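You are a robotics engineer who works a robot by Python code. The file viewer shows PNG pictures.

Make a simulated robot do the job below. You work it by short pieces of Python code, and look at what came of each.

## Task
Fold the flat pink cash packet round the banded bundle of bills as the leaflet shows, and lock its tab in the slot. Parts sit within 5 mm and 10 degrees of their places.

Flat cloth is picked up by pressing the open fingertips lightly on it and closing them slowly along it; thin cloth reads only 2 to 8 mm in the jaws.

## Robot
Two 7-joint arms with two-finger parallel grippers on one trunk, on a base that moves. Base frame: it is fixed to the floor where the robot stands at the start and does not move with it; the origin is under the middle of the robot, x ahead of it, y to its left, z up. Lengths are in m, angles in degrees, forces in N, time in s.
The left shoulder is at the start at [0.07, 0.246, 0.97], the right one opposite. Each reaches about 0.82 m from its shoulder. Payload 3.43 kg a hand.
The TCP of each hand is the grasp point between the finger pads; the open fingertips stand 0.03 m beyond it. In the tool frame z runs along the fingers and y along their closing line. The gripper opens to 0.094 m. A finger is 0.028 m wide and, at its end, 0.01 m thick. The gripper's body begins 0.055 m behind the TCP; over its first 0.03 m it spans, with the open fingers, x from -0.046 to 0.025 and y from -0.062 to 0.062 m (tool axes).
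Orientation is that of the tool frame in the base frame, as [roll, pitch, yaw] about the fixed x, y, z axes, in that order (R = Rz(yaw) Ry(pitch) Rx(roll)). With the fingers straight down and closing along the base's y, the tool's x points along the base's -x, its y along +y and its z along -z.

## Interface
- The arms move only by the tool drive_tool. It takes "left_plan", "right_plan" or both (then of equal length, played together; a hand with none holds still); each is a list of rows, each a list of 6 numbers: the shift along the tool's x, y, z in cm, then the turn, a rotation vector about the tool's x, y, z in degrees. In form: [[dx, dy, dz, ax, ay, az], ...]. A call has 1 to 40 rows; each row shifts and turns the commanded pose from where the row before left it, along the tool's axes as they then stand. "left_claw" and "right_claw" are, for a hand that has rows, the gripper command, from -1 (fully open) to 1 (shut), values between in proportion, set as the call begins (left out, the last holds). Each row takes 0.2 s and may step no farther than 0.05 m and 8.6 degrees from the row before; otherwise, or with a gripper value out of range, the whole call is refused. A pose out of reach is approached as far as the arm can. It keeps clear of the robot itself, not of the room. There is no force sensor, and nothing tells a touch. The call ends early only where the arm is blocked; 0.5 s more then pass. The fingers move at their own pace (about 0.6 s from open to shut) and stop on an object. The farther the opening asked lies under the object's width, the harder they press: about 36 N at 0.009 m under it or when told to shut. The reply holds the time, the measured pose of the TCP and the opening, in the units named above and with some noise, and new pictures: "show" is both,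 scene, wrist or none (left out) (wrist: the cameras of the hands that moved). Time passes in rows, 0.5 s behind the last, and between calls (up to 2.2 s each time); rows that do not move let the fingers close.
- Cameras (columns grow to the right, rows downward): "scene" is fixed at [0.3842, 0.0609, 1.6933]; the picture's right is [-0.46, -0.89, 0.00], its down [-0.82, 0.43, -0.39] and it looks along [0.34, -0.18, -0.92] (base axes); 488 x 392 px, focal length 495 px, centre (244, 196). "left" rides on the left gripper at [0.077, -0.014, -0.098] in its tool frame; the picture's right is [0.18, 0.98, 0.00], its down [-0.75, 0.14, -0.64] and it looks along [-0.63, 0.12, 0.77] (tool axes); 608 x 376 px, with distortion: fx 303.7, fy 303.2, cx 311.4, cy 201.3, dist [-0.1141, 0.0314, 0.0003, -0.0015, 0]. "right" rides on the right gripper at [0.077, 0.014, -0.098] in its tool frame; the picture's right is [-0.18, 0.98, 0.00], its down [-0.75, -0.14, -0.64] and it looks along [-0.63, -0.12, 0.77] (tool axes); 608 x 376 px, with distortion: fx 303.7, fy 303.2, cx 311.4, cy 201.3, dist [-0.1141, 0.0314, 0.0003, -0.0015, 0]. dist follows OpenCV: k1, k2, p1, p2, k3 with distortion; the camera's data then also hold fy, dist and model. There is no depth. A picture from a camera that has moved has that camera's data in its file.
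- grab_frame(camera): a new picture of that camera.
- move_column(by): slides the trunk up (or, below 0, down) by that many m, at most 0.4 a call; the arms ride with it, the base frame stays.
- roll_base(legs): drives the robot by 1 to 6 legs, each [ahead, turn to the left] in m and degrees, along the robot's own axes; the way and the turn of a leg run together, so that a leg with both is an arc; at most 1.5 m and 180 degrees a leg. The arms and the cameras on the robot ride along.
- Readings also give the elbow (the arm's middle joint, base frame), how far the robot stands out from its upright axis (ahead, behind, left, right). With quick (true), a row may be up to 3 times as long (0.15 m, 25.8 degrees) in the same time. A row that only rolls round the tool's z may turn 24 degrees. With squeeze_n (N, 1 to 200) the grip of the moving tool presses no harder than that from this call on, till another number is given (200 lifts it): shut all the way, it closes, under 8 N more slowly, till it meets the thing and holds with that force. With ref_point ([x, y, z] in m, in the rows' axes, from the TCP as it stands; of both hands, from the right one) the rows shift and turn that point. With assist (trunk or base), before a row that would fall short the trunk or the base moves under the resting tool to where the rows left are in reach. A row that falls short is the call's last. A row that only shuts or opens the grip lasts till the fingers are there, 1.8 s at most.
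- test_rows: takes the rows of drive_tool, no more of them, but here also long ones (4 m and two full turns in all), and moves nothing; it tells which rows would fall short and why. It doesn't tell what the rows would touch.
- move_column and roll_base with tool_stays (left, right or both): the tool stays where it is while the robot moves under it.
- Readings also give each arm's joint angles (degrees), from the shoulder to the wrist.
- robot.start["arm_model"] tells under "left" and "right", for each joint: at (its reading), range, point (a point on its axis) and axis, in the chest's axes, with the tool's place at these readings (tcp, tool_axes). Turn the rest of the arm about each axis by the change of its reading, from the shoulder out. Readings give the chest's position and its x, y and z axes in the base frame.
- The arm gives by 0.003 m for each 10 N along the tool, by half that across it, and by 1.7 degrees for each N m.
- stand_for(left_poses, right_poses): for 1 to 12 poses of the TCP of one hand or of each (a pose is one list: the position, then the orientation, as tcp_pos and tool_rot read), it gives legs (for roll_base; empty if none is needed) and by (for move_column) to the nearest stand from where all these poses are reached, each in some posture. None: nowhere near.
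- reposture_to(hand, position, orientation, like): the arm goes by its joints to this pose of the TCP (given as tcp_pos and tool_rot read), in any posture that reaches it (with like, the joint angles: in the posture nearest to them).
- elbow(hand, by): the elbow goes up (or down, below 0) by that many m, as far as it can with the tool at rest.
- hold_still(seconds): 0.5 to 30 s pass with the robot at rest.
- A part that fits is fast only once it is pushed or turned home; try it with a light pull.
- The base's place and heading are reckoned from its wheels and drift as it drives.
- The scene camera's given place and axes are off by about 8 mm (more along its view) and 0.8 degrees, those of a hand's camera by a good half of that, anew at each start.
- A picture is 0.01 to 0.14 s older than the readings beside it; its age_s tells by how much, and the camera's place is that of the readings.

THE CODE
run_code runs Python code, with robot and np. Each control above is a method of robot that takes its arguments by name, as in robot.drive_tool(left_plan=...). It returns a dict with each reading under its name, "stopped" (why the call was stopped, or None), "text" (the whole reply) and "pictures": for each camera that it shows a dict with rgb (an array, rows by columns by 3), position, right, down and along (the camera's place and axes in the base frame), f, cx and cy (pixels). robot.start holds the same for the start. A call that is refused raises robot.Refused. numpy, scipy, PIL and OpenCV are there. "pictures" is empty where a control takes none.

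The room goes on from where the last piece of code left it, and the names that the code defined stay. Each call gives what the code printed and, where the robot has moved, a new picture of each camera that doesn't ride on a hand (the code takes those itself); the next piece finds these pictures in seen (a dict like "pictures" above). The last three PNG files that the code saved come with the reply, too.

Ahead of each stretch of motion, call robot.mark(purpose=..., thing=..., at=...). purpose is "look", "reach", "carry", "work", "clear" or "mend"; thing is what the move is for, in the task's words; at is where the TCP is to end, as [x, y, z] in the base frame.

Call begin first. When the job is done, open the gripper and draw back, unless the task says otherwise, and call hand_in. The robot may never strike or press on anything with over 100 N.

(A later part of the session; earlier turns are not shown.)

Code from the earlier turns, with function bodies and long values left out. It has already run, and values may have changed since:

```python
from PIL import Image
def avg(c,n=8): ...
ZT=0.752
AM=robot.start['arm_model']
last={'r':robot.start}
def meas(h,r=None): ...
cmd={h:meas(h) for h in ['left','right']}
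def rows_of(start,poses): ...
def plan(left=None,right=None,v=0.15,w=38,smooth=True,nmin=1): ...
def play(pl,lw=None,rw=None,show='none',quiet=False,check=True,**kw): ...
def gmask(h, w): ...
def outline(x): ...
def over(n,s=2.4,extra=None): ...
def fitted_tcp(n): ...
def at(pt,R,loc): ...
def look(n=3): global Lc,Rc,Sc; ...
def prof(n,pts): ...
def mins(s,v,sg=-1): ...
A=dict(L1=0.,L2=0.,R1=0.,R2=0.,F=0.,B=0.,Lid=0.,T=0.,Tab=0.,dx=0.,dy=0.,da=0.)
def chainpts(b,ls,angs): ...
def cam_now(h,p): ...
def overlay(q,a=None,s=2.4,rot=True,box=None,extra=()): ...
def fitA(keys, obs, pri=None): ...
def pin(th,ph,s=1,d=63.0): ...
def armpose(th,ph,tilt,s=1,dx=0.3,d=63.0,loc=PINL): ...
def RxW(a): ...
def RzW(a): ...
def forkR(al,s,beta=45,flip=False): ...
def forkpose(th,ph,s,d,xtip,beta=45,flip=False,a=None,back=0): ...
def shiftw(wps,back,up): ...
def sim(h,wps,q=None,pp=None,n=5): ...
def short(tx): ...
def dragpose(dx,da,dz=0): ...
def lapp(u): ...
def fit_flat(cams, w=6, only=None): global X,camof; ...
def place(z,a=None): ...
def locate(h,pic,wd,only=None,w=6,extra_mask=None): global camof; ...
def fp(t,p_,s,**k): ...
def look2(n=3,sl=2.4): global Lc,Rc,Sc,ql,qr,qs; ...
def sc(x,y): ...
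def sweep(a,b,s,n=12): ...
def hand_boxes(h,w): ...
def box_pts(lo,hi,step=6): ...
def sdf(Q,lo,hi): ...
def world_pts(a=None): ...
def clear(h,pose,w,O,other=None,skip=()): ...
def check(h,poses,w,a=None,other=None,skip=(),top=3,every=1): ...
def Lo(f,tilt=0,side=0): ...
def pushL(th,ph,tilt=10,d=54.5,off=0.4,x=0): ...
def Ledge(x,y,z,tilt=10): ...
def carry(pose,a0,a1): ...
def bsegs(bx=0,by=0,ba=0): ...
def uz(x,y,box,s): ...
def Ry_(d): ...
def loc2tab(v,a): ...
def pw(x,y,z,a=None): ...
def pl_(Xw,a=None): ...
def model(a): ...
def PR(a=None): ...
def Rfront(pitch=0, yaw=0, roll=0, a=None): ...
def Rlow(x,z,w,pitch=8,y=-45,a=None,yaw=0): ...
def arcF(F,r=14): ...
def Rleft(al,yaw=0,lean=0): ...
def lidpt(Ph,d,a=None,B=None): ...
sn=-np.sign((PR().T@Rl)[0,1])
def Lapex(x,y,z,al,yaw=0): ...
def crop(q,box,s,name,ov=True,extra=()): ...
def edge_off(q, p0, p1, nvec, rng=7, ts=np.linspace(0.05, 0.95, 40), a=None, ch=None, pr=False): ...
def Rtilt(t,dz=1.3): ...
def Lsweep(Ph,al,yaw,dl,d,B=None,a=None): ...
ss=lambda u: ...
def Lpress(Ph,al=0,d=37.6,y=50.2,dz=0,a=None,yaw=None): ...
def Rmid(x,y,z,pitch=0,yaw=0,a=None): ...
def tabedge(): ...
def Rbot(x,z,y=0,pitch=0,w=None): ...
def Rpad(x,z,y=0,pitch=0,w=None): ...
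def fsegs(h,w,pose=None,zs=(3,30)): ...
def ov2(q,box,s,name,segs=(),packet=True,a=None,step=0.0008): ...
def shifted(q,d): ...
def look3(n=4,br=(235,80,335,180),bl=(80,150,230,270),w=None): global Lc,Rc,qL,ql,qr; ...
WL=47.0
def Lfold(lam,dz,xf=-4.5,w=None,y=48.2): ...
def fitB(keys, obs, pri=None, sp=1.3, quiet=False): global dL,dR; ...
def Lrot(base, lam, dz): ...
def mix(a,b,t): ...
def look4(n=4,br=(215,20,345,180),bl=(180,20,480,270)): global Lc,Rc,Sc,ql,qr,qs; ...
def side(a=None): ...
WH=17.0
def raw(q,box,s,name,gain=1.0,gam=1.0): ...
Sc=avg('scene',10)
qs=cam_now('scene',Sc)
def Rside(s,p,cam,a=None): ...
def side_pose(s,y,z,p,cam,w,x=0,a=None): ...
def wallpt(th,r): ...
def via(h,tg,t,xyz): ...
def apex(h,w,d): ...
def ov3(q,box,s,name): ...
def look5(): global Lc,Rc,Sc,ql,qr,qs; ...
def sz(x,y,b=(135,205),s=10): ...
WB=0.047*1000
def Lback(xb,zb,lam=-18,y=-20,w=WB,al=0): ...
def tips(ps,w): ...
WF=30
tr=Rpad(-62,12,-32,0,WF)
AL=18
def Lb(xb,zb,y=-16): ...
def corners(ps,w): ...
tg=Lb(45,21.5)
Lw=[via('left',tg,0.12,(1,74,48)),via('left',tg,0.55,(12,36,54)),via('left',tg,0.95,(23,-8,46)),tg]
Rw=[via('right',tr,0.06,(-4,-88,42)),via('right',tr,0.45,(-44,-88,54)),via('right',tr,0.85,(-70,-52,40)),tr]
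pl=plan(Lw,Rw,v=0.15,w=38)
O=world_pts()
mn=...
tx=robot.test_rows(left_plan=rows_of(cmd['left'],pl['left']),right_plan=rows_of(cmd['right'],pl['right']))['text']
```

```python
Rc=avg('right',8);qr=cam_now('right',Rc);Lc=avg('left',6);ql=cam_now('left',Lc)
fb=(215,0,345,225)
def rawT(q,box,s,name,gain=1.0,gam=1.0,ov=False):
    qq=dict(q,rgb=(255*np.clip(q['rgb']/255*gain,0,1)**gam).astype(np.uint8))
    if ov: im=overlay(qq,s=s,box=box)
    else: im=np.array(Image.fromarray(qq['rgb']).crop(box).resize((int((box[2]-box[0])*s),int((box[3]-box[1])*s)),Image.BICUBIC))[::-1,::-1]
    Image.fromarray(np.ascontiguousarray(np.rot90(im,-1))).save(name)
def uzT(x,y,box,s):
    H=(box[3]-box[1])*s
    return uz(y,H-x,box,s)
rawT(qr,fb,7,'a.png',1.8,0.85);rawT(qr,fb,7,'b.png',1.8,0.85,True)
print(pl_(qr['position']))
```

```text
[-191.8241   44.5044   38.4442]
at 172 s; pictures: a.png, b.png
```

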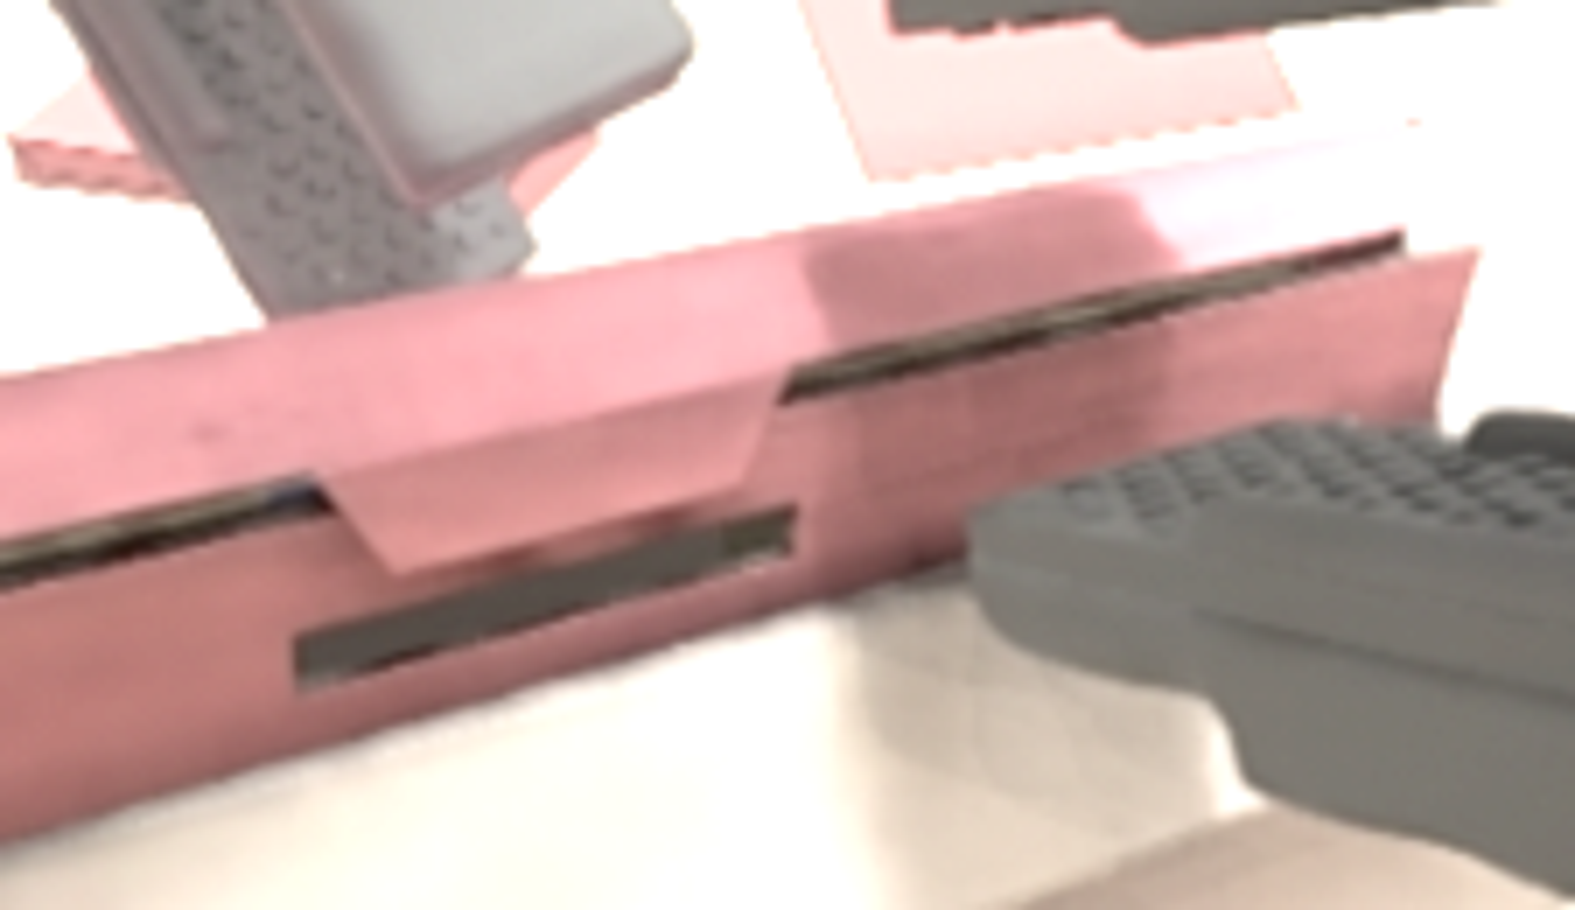

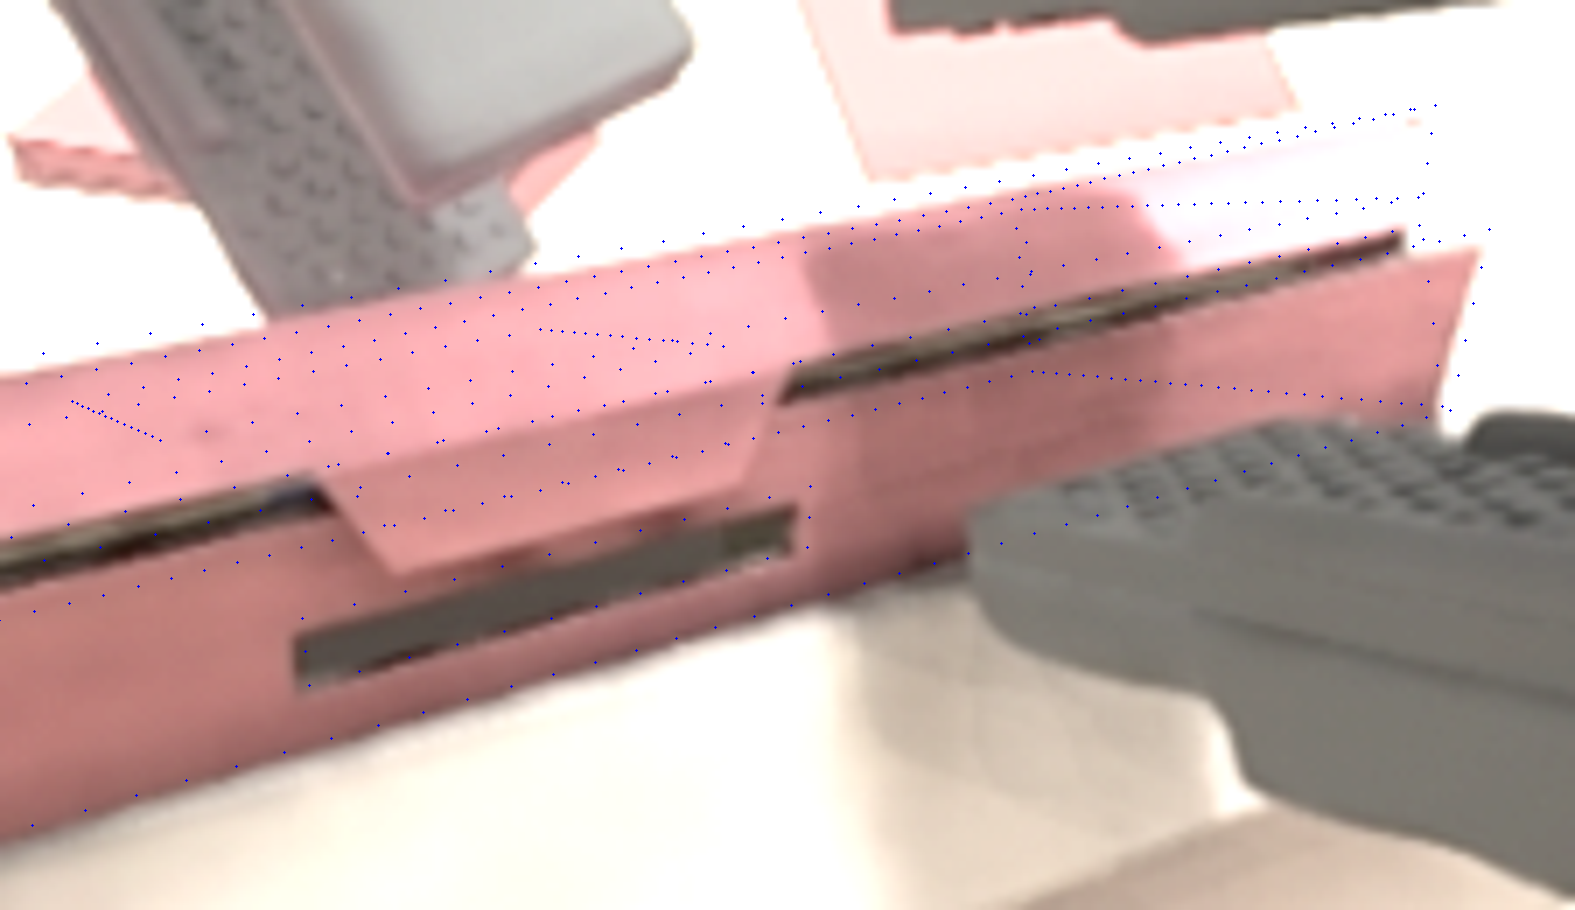

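```python
U=lambda x,y:uzT(x,y,fb,7)
obs=[('r','T0l',U(312,474)),('r','T0r',U(793,366)),('r','T1l',U(395,575)),('r','T1r',U(738,482)),('r','F1l',U(298,694)),('r','F1r',U(791,553)),('r','F2l',U(291,636)),('r','F2r',U(798,503)),('r','F3r',U(1478,248)),('r','B3r',U(1400,231)),
('r',('B2l','B2r'),U(10,376)),('r',('B2l','B2r'),U(620,260)),('r',('B2l','B2r'),U(1100,180)),('r',('F3l','F3r'),U(100,567)),('r',('F3l','F3r'),U(1000,349)),('r',('F0l','F0r'),U(100,808)),('r',('F0l','F0r'),U(700,634)),('r',('B3l','B3r'),U(100,524))]
Ak=dict(A)
fitB(['dx','dy','da','Lid','F','T','Tab'],obs,pri=dict(dx=0.6,dy=0.6,da=0.3,Lid=0.7,F=2))
print(side())
rawT(shifted(qr,dR),fb,7,'b.png',1.8,0.85,True)
print(corners(meas('left'),47.2),corners(meas('right'),30.4))
```

```text
{'dx': (-28.2, 0.6), 'dy': (-2.8, 0.5), 'da': (5.8, 0.3), 'Lid': (81.1, 0.2), 'F': (60.7, 1.0), 'T': (47.3, 1.4), 'Tab': (67.1, 3.0)} dL [0. 0. 0.] dR [-1.5 -0.6  0.7] [ 0.1  0.6 -0.3 -0.8  0.2 -0.3 -0.6 -0.1 -0.2 -0.2 -0.7  0.3  0.6  0.1  0.5 -0.1  0.7 -0.2  0.   0.8  0.   0.4 -0.6 -0.3  0.8  0.3  0.2 -0.3]
left tip true [ 22.2 -16.9  30.6] cmd [ 22.3 -16.2  28.9]
right tip true [-66.2 -34.3  26.2] cmd [-62.4 -32.   27. ]
(array([[-42.5,  29.1],
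       [-52.1,  20.3],
       [-49.3,  12.5]]), array([[-42.4,   4.9],
       [-45.1,   9.7],
       [-49.5,  17.5]]))
[[-1.5, -3.5, 33.8], [1.0, -30.1, 42.0], [43.4, -3.6, 19.2], [46.0, -30.3, 27.4]] [[-64.5, -19.7, 10.2], [-64.6, -47.7, 10.3], [-64.6, -19.6, 40.6], [-64.7, -47.6, 40.7]]
at 172 s; pictures: b.png
```

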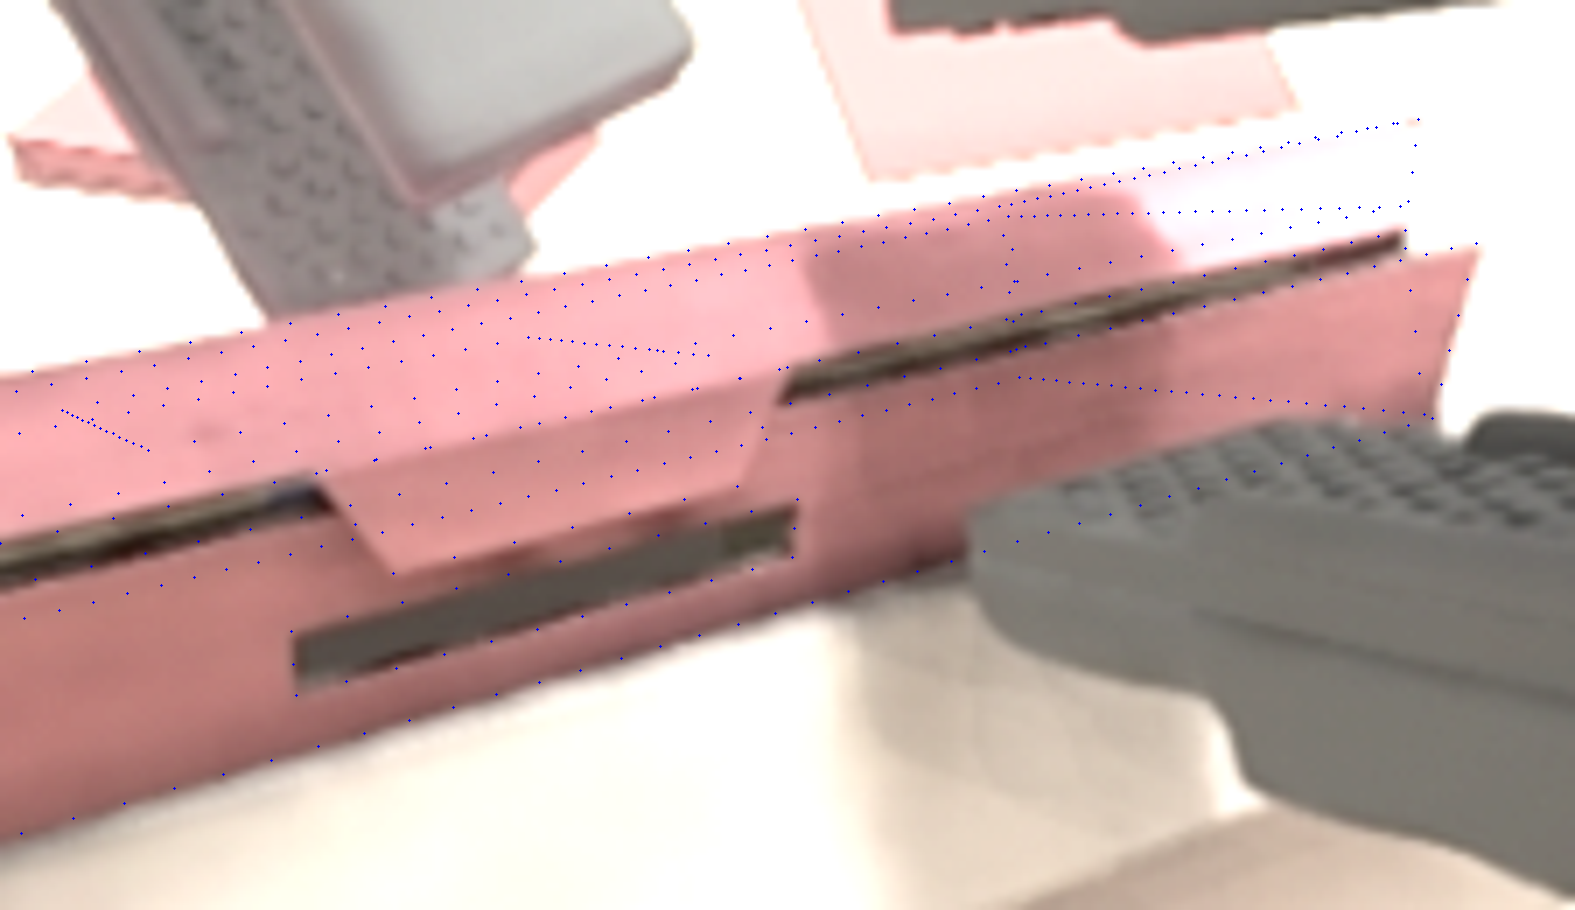

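```python
A['dx']=-28.5;A['dy']=-3.0;A['da']=5.75
l0,r0=cmd['left'],cmd['right'];l1=Lb(41.3,14.5)
Lp=[mix(l0,l1,t) for t in (0.3,0.7,0.95,1,1,1,1,1)]
Rp=[Rpad(x,z,y,0,WF) for x,z,y in ((-59,12.1,-31.8),(-54,12.3,-31.4),(-49,12.4,-31),(-45,12.4,-31),(-42,12.4,-31),(-39.7,12.4,-31),(-38,12.4,-31),(-37.2,12.4,-31))]
robot.mark(purpose='work',thing='front wall of the pink cash packet',at=[float(v) for v in Rp[-1][0]])
play({'left':Lp,'right':Rp})
def look6():
    global Lc,Rc,ql,qr,Sc,qs
    Rc=avg('right',6);qr=cam_now('right',Rc);Lc=avg('left',4);ql=cam_now('left',Lc);Sc=avg('scene',4);qs=cam_now('scene',Sc)
    rawT(qr,fb,7,'a.png',1.7,0.85);ov3(dict(ql,rgb=(255*np.clip(ql['rgb']/255*1.3,0,1)).astype(np.uint8)),(140,0,440,240),4,'b.png');Image.fromarray(overlay(qs,s=10,rot=False,box=(135,205,270,300))).save('c.png')
    print(corners(meas('left'),47.2),corners(meas('right'),30.4))
fb=(210,0,345,235)
look6()
```

```text
t 173.7 stopped None
  left P [ 1.6 -7.6 50.5] err mm [ 1.8 -0.6  1.4] deg [ 0.1 -0.  -0.1] w 0.0477 q [98.7, 3.2, 63.9, 34.9, -5.6, -105.5, -20.5]
  right P [-95.8 -42.3  26.7] err mm [-3.4 -1.7 -0.4] deg [-0.1 -0.1 -0. ] w 0.0301 q [114.4, -6.7, 35.2, 113.0, -130.4, -113.1, -82.3]
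[[-3.0, -3.4, 26.6], [-0.3, -30.1, 34.7], [41.9, -3.5, 11.8], [44.5, -30.1, 20.0]] [[-40.7, -18.4, 11.9], [-40.7, -46.4, 12.0], [-40.7, -18.4, 42.3], [-40.8, -46.4, 42.4]]
at 174 s; pictures: scene, a.png, b.png, c.png
```

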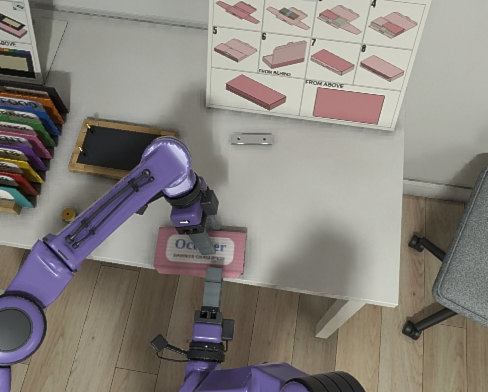

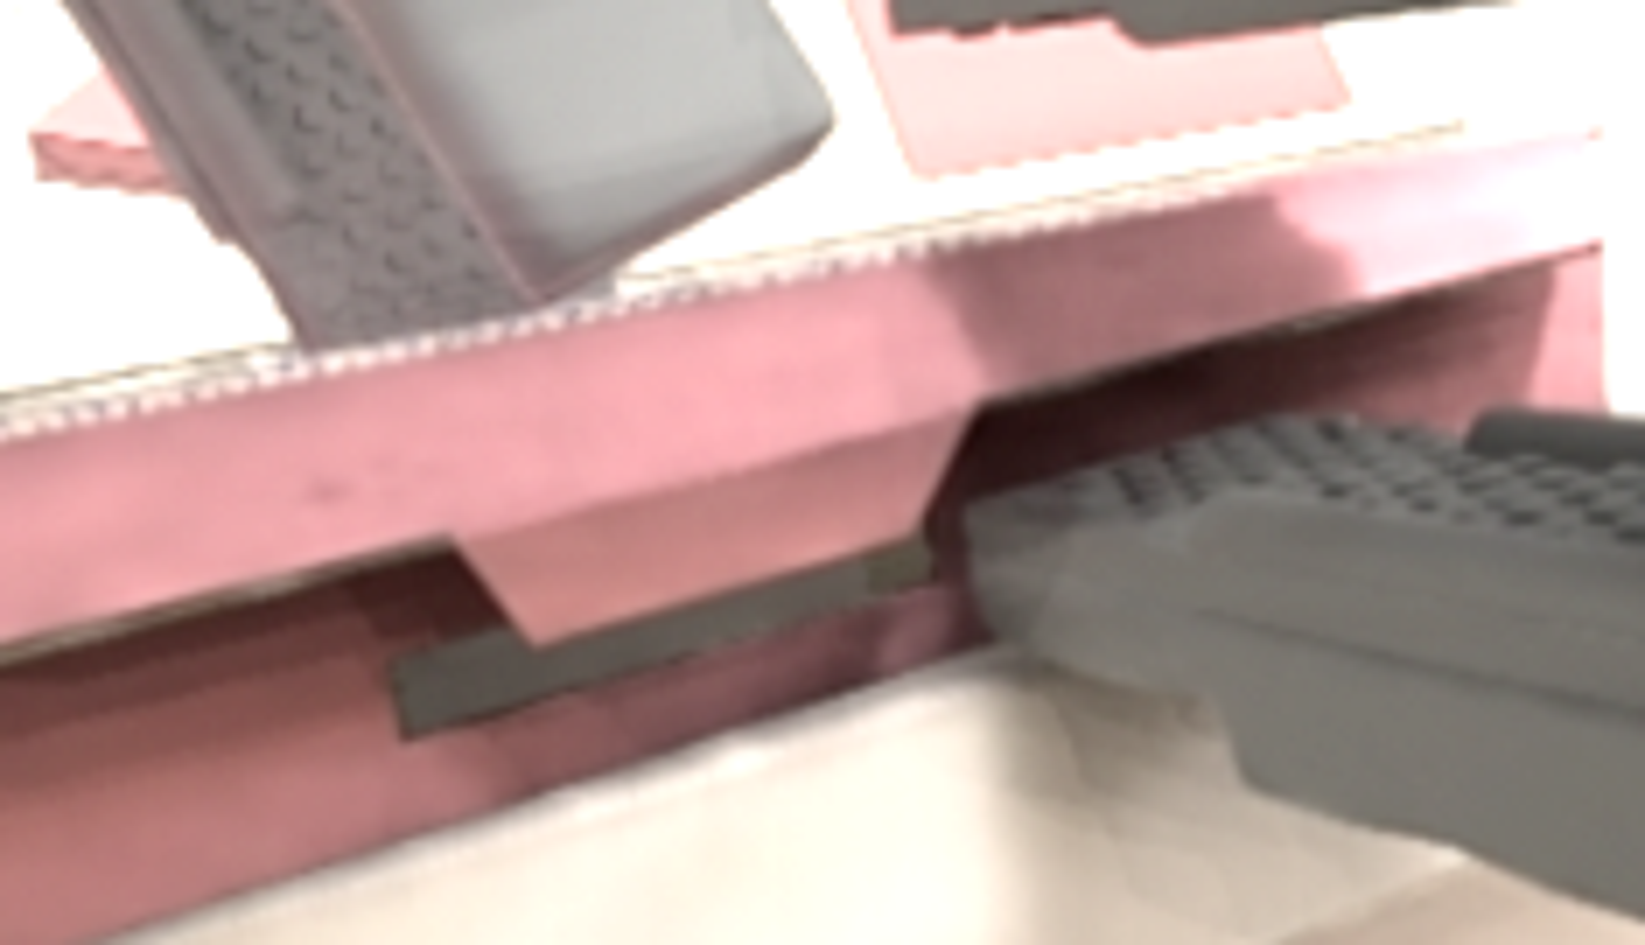

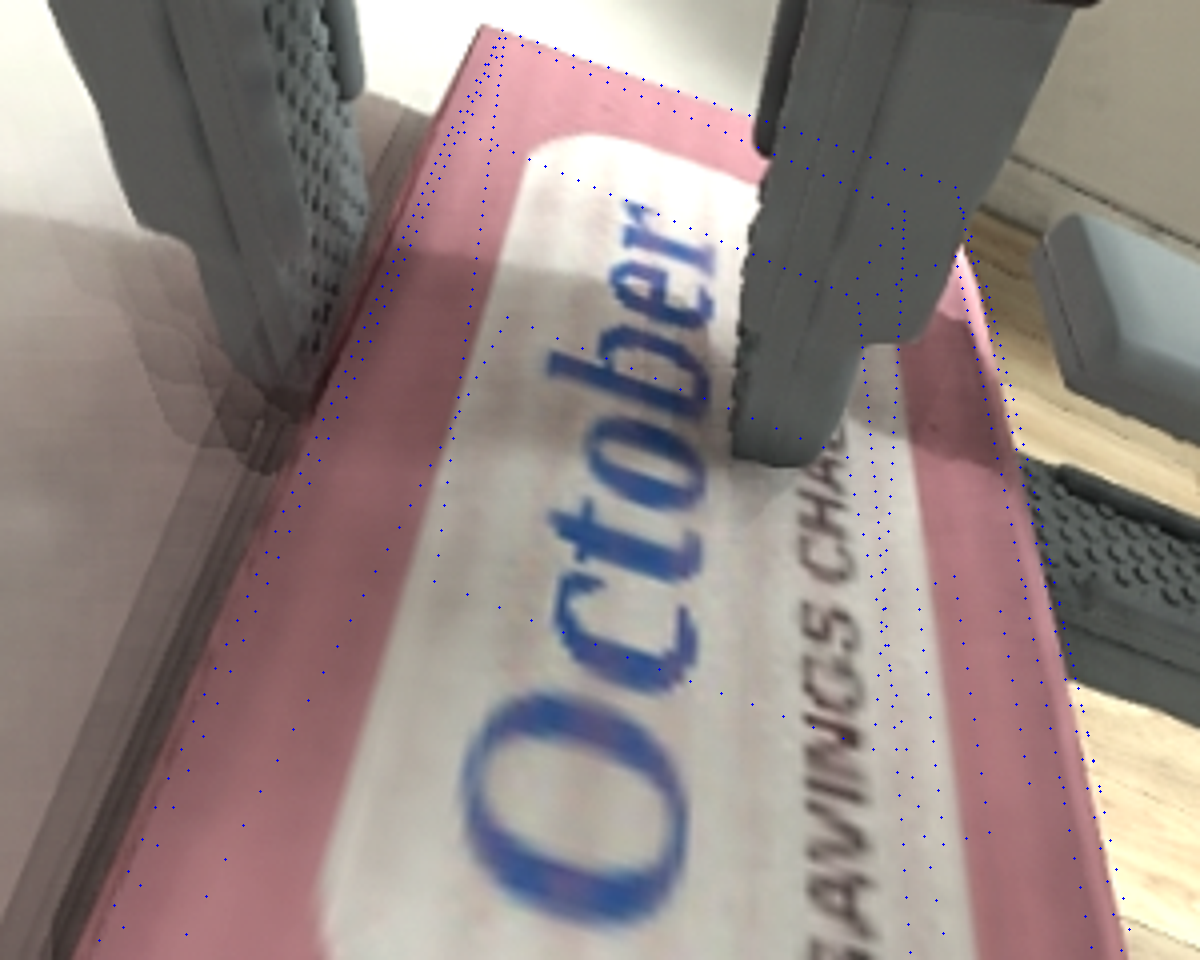

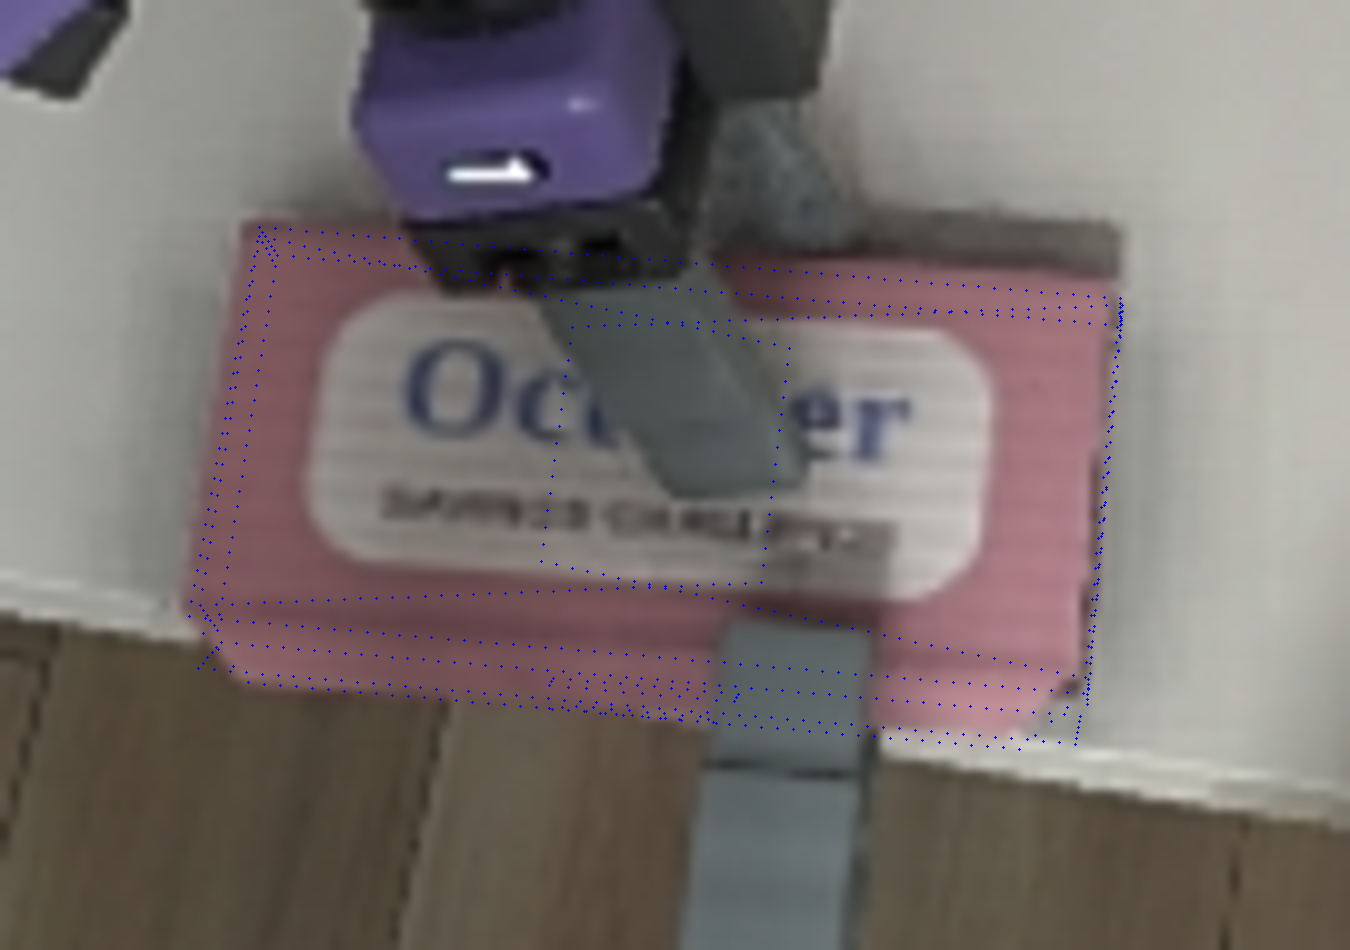

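```python
U=lambda x,y:uzT(x,y,fb,7);lb=(140,0,440,240);UL=lambda x,y:uz(x,y,lb,4)
obs=[('r','T0l',U(452,536)),('r','T0r',U(979,402)),('r','T1l',U(537,648)),('r','T1r',U(920,524)),('r','F1l',U(404,744)),('r','F1r',U(936,580)),('r','F2l',U(386,660)),('r','B3r',U(1597,243)),('r','B2r',U(1603,131)),
('r',('B2l','B2r'),U(10,438)),('r',('B2l','B2r'),U(620,312)),('r',('B2l','B2r'),U(1100,212)),('r',('F0l','F0r'),U(150,928)),('r',('F0l','F0r'),U(800,708)),('r',('B3l','B3r'),U(100,631)),('r',('F3l','F3r'),U(100,643)),
('l','B1r',UL(484,23)),('l',('B1l','B1r'),UL(90,940)),('l',('B1l','B1r'),UL(290,450)),('l',('B3l','B3r'),UL(1125,930)),('l',('B3l','B3r'),UL(1035,520))]
fitB(['dx','dy','da','B','Lid','F','T','Tab'],obs,pri=dict(dx=2,dy=1.5,da=1.5,B=1,Lid=3))
print(side())
rawT(shifted(qr,dR),fb,7,'b.png',1.7,0.85,True)
```

```text
{'dx': (-26.2, 0.9), 'dy': (-1.2, 0.9), 'da': (6.6, 0.2), 'B': (95.7, 0.8), 'Lid': (80.3, 0.9), 'F': (68.1, 1.7), 'T': (44.9, 1.2), 'Tab': (66.4, 2.5)} dL [-0.9 -1.5 -2.3] dR [-0.3  0.3 -0.6] [ 0.8 -0.   0.1 -1.5  0.4 -0.1 -1.8 -1.  -1.7  0.4 -1.5  1.3 -2.5  1.9  0.2  1.1  1.3 -0.4  0.3  0.6  1.4 -2.  -1.1 -1.5 -3.3  0.7  0.8 -0.1  1.3 -0.2 -0.7]
left tip true [ 17.2 -20.1  21. ] cmd [ 16.3 -17.8  21.9]
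right tip true [-43.9 -33.   26.6] cmd [-40.1 -31.9  27.4]
(array([[-43.2,  27.9],
       [-53.1,  19.4],
       [-50.6,  11.4]]), array([[-41.9,   5.1],
       [-43.9,  10.2],
       [-47.3,  18.5]]))
at 174 s; pictures: b.png
```

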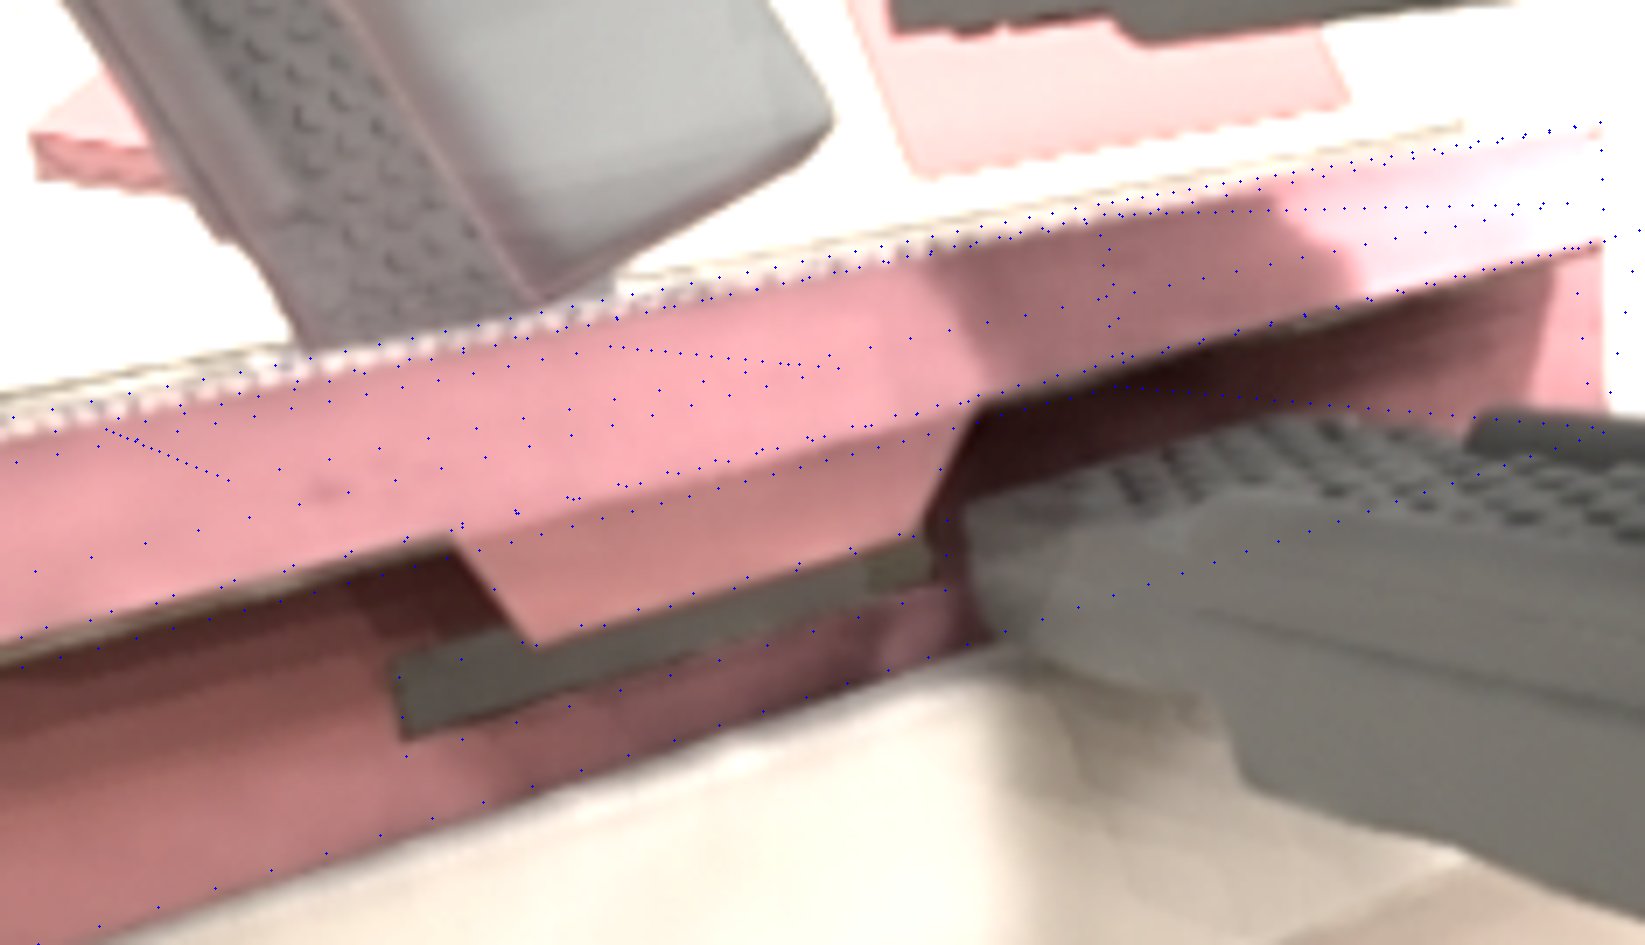

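```python
obs=[('r','T0l',U(452,536)),('r','T0r',U(979,402)),('r','T1l',U(537,648)),('r','T1r',U(920,524)),('r','F1l',U(404,744)),('r','F1r',U(936,580)),('r','F2l',U(386,660)),('r','B3r',U(1597,243)),('r','B2r',U(1603,131)),
('r',('B2l','B2r'),U(10,438)),('r',('B2l','B2r'),U(620,312)),('r',('B2l','B2r'),U(1100,212)),('r',('F0l','F0r'),U(150,928)),('r',('F0l','F0r'),U(800,708)),('r',('B3l','B3r'),U(100,631)),('r',('F0r','F3r'),U(1602,290)),('r',('F0r','F3r'),U(1604,380)),
('l','B1r',UL(484,23)),('l',('B1l','B1r'),UL(90,940)),('l',('B1l','B1r'),UL(290,450)),('l',('B3l','B3r'),UL(1125,930)),('l',('B3l','B3r'),UL(1035,520))]
A.update(B=94.3,F=85)
fitB(['dx','dy','da','B','Lid','F','T','Tab'],obs,pri=dict(dx=2,dy=1.5,da=1.5,B=1,Lid=3))
print(side())
rawT(shifted(qr,dR),fb,7,'b.png',1.7,0.85,True)
```

```text
{'dx': (-26.2, 0.9), 'dy': (-0.8, 0.9), 'da': (6.6, 0.2), 'B': (94.5, 0.8), 'Lid': (81.3, 0.9), 'F': (87.7, 2.7), 'T': (46.3, 1.2), 'Tab': (67.2, 2.4)} dL [-0.4 -1.4 -2.4] dR [ 0.3  1.  -0.3] [ 0.7  0.5 -0.  -1.2  0.6  0.1 -1.7 -0.9 -0.8  0.1 -0.9  0.6  0.   0.2  0.1  1.3  1.5 -0.   0.1  0.5  1.2 -1.2 -0.3 -1.2 -0.7  0.2  0.6  0.7 -0.2  1.3 -0.2
 -0.6]
left tip true [ 17.6 -20.4  20.9] cmd [ 16.2 -18.2  21.9]
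right tip true [-43.4 -32.7  26.8] cmd [-40.2 -32.4  27.4]
(array([[-42.8,  28.2],
       [-52.4,  19.5],
       [-49.7,  11.6]]), array([[-40.2,   5.5],
       [-40.4,  11. ],
       [-40.8,  19.9]]))
at 174 s; pictures: b.png
```

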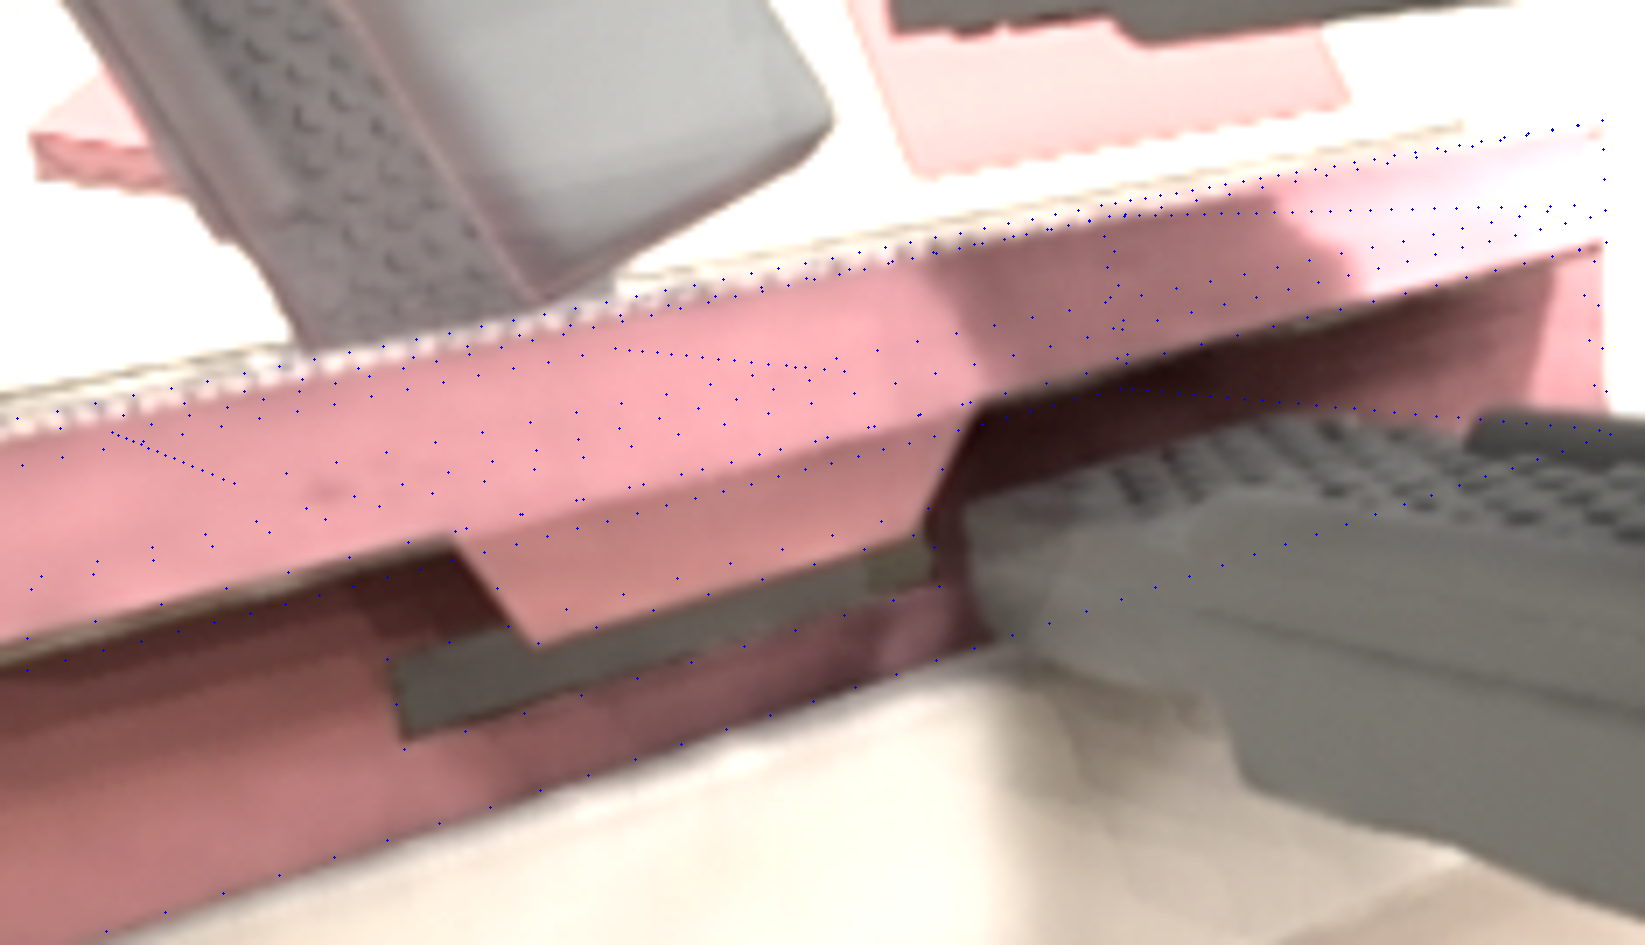

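```python
def rp(x,z,y,p): return Rpad(x,z,y,p,WF)
def loc_of(ps,w=WF):
    p,R=ps;return pl_(p+R@np.array([0,-w/2,30])/1000).round(1)
print(loc_of(cmd['right']),loc_of(meas('right')))
Rp=[rp(*v) for v in [(-43.5,12.4,-32.4,-1),(-50,12.6,-31.5,-5),(-56,13,-26,-11),(-58,13.6,-17,-17),(-57.5,14,-10,-21.5),(-56.5,14.2,-8,-23)]]
Af=dict(A,F=61)
check('right',Rp,0.030,a=Af,other=('left',cmd['left'],0.047),top=4)
fin=[rp(-43.2,18.2,-8,-23)];check('right',fin,0.030,a=dict(A,Lid=85.5),other=('left',cmd['left'],0.047),top=9)
print(sim('right',Rp+fin)[0].round())
tx=robot.test_rows(right_plan=rows_of(cmd['right'],Rp+fin))['text'];print(tx)
```

```text
[-40.2 -32.4  12.4] [-43.7 -33.8  12.1]
0 [-44. -32.  27.] [('front', 'tip-', -1.8), ('table', 'tip-', 2.5), ('tab', 'tip-', 5.5), ('tuck', 'tip-', 7.2)]
1 [-51. -32.  28.] [('front', 'tip-', 2.9), ('table', 'tip-', 4.0), ('tab', 'tip-', 4.6), ('tuck', 'tip-', 7.1)]
2 [-59. -26.  28.] [('tab', 'tip-', 5.6), ('tuck', 'tip-', 7.4), ('front', 'tip-', 8.0), ('table', 'tip-', 9.0)]
3 [-62. -17.  28.] [('tab', 'tip-', 7.2), ('tuck', 'tip-', 8.1), ('front', 'tip-', 9.4), ('table', 'tip-', 10.9)]
4 [-63. -10.  28.] [('tab', 'tip-', 6.4), ('tuck', 'tip-', 7.5), ('front', 'tip-', 8.8), ('table', 'tip-', 10.7)]
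5 [-62.  -8.  28.] [('tab', 'tip-', 5.3), ('tuck', 'tip-', 6.7), ('front', 'tip-', 7.8), ('table', 'tip-', 9.9)]
0 [-49.  -8.  32.] [('tab', 'tip-', -4.0), ('tuck', 'tip-', -1.6), ('front', 'tip-', -0.2), ('lid', 'tip-', 4.0), ('bundle', 'tip-', 6.6), ('table', 'tip-', 6.6), ('flapR', 'tip-', 13.7), ('flapL', 'tip-', 14.9), ('other', 'tip-', 28.5)]
[[ 114.   -7.   35.  113. -131. -114.  -82.]
 [ 111.   -7.   35.  112. -131. -122.  -78.]
 [ 105.   -6.   35.  110. -130. -133.  -73.]
 [ 100.   -6.   35.  105. -130. -143.  -70.]
 [  95.   -6.   36.  101. -131. -148.  -68.]
 [  94.   -7.   36.   99. -132. -150.  -67.]
 [  96.   -8.   35.   98. -132. -146.  -68.]]
every row is in reach
at 174 s; pictures: scene
```

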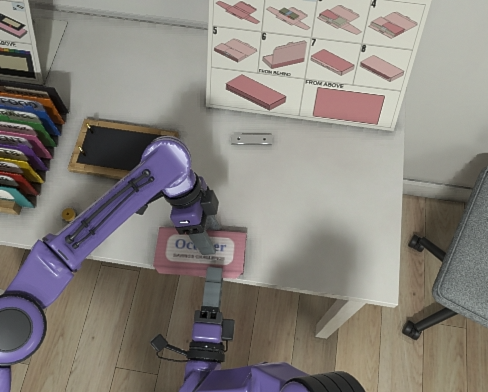

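```python
robot.mark(purpose='mend',thing='tab of the pink cash packet',at=[float(v) for v in Rp[-1][0]])
play({'right':Rp})
look6()
rawT(qr,fb,7,'b.png',1.7,0.85,True)
```

```text
t 175.2 stopped None
  right P [-116.9  -19.3   15.4] err mm [-2.1 -0.3 -0.4] deg [-0.3 -0.2  0. ] w 0.0303 q [92.9, -6.7, 35.5, 98.3, -131.7, -150.9, -66.3]
[[-5.7, -5.3, 26.4], [-3.4, -32.0, 34.6], [39.1, -6.0, 11.6], [41.4, -32.7, 19.7]] [[-58.6, 6.0, 13.7], [-58.6, -22.0, 13.8], [-70.6, 6.1, 41.6], [-70.5, -21.9, 41.7]]
at 175 s; pictures: scene, a.png, c.png, b.png
```

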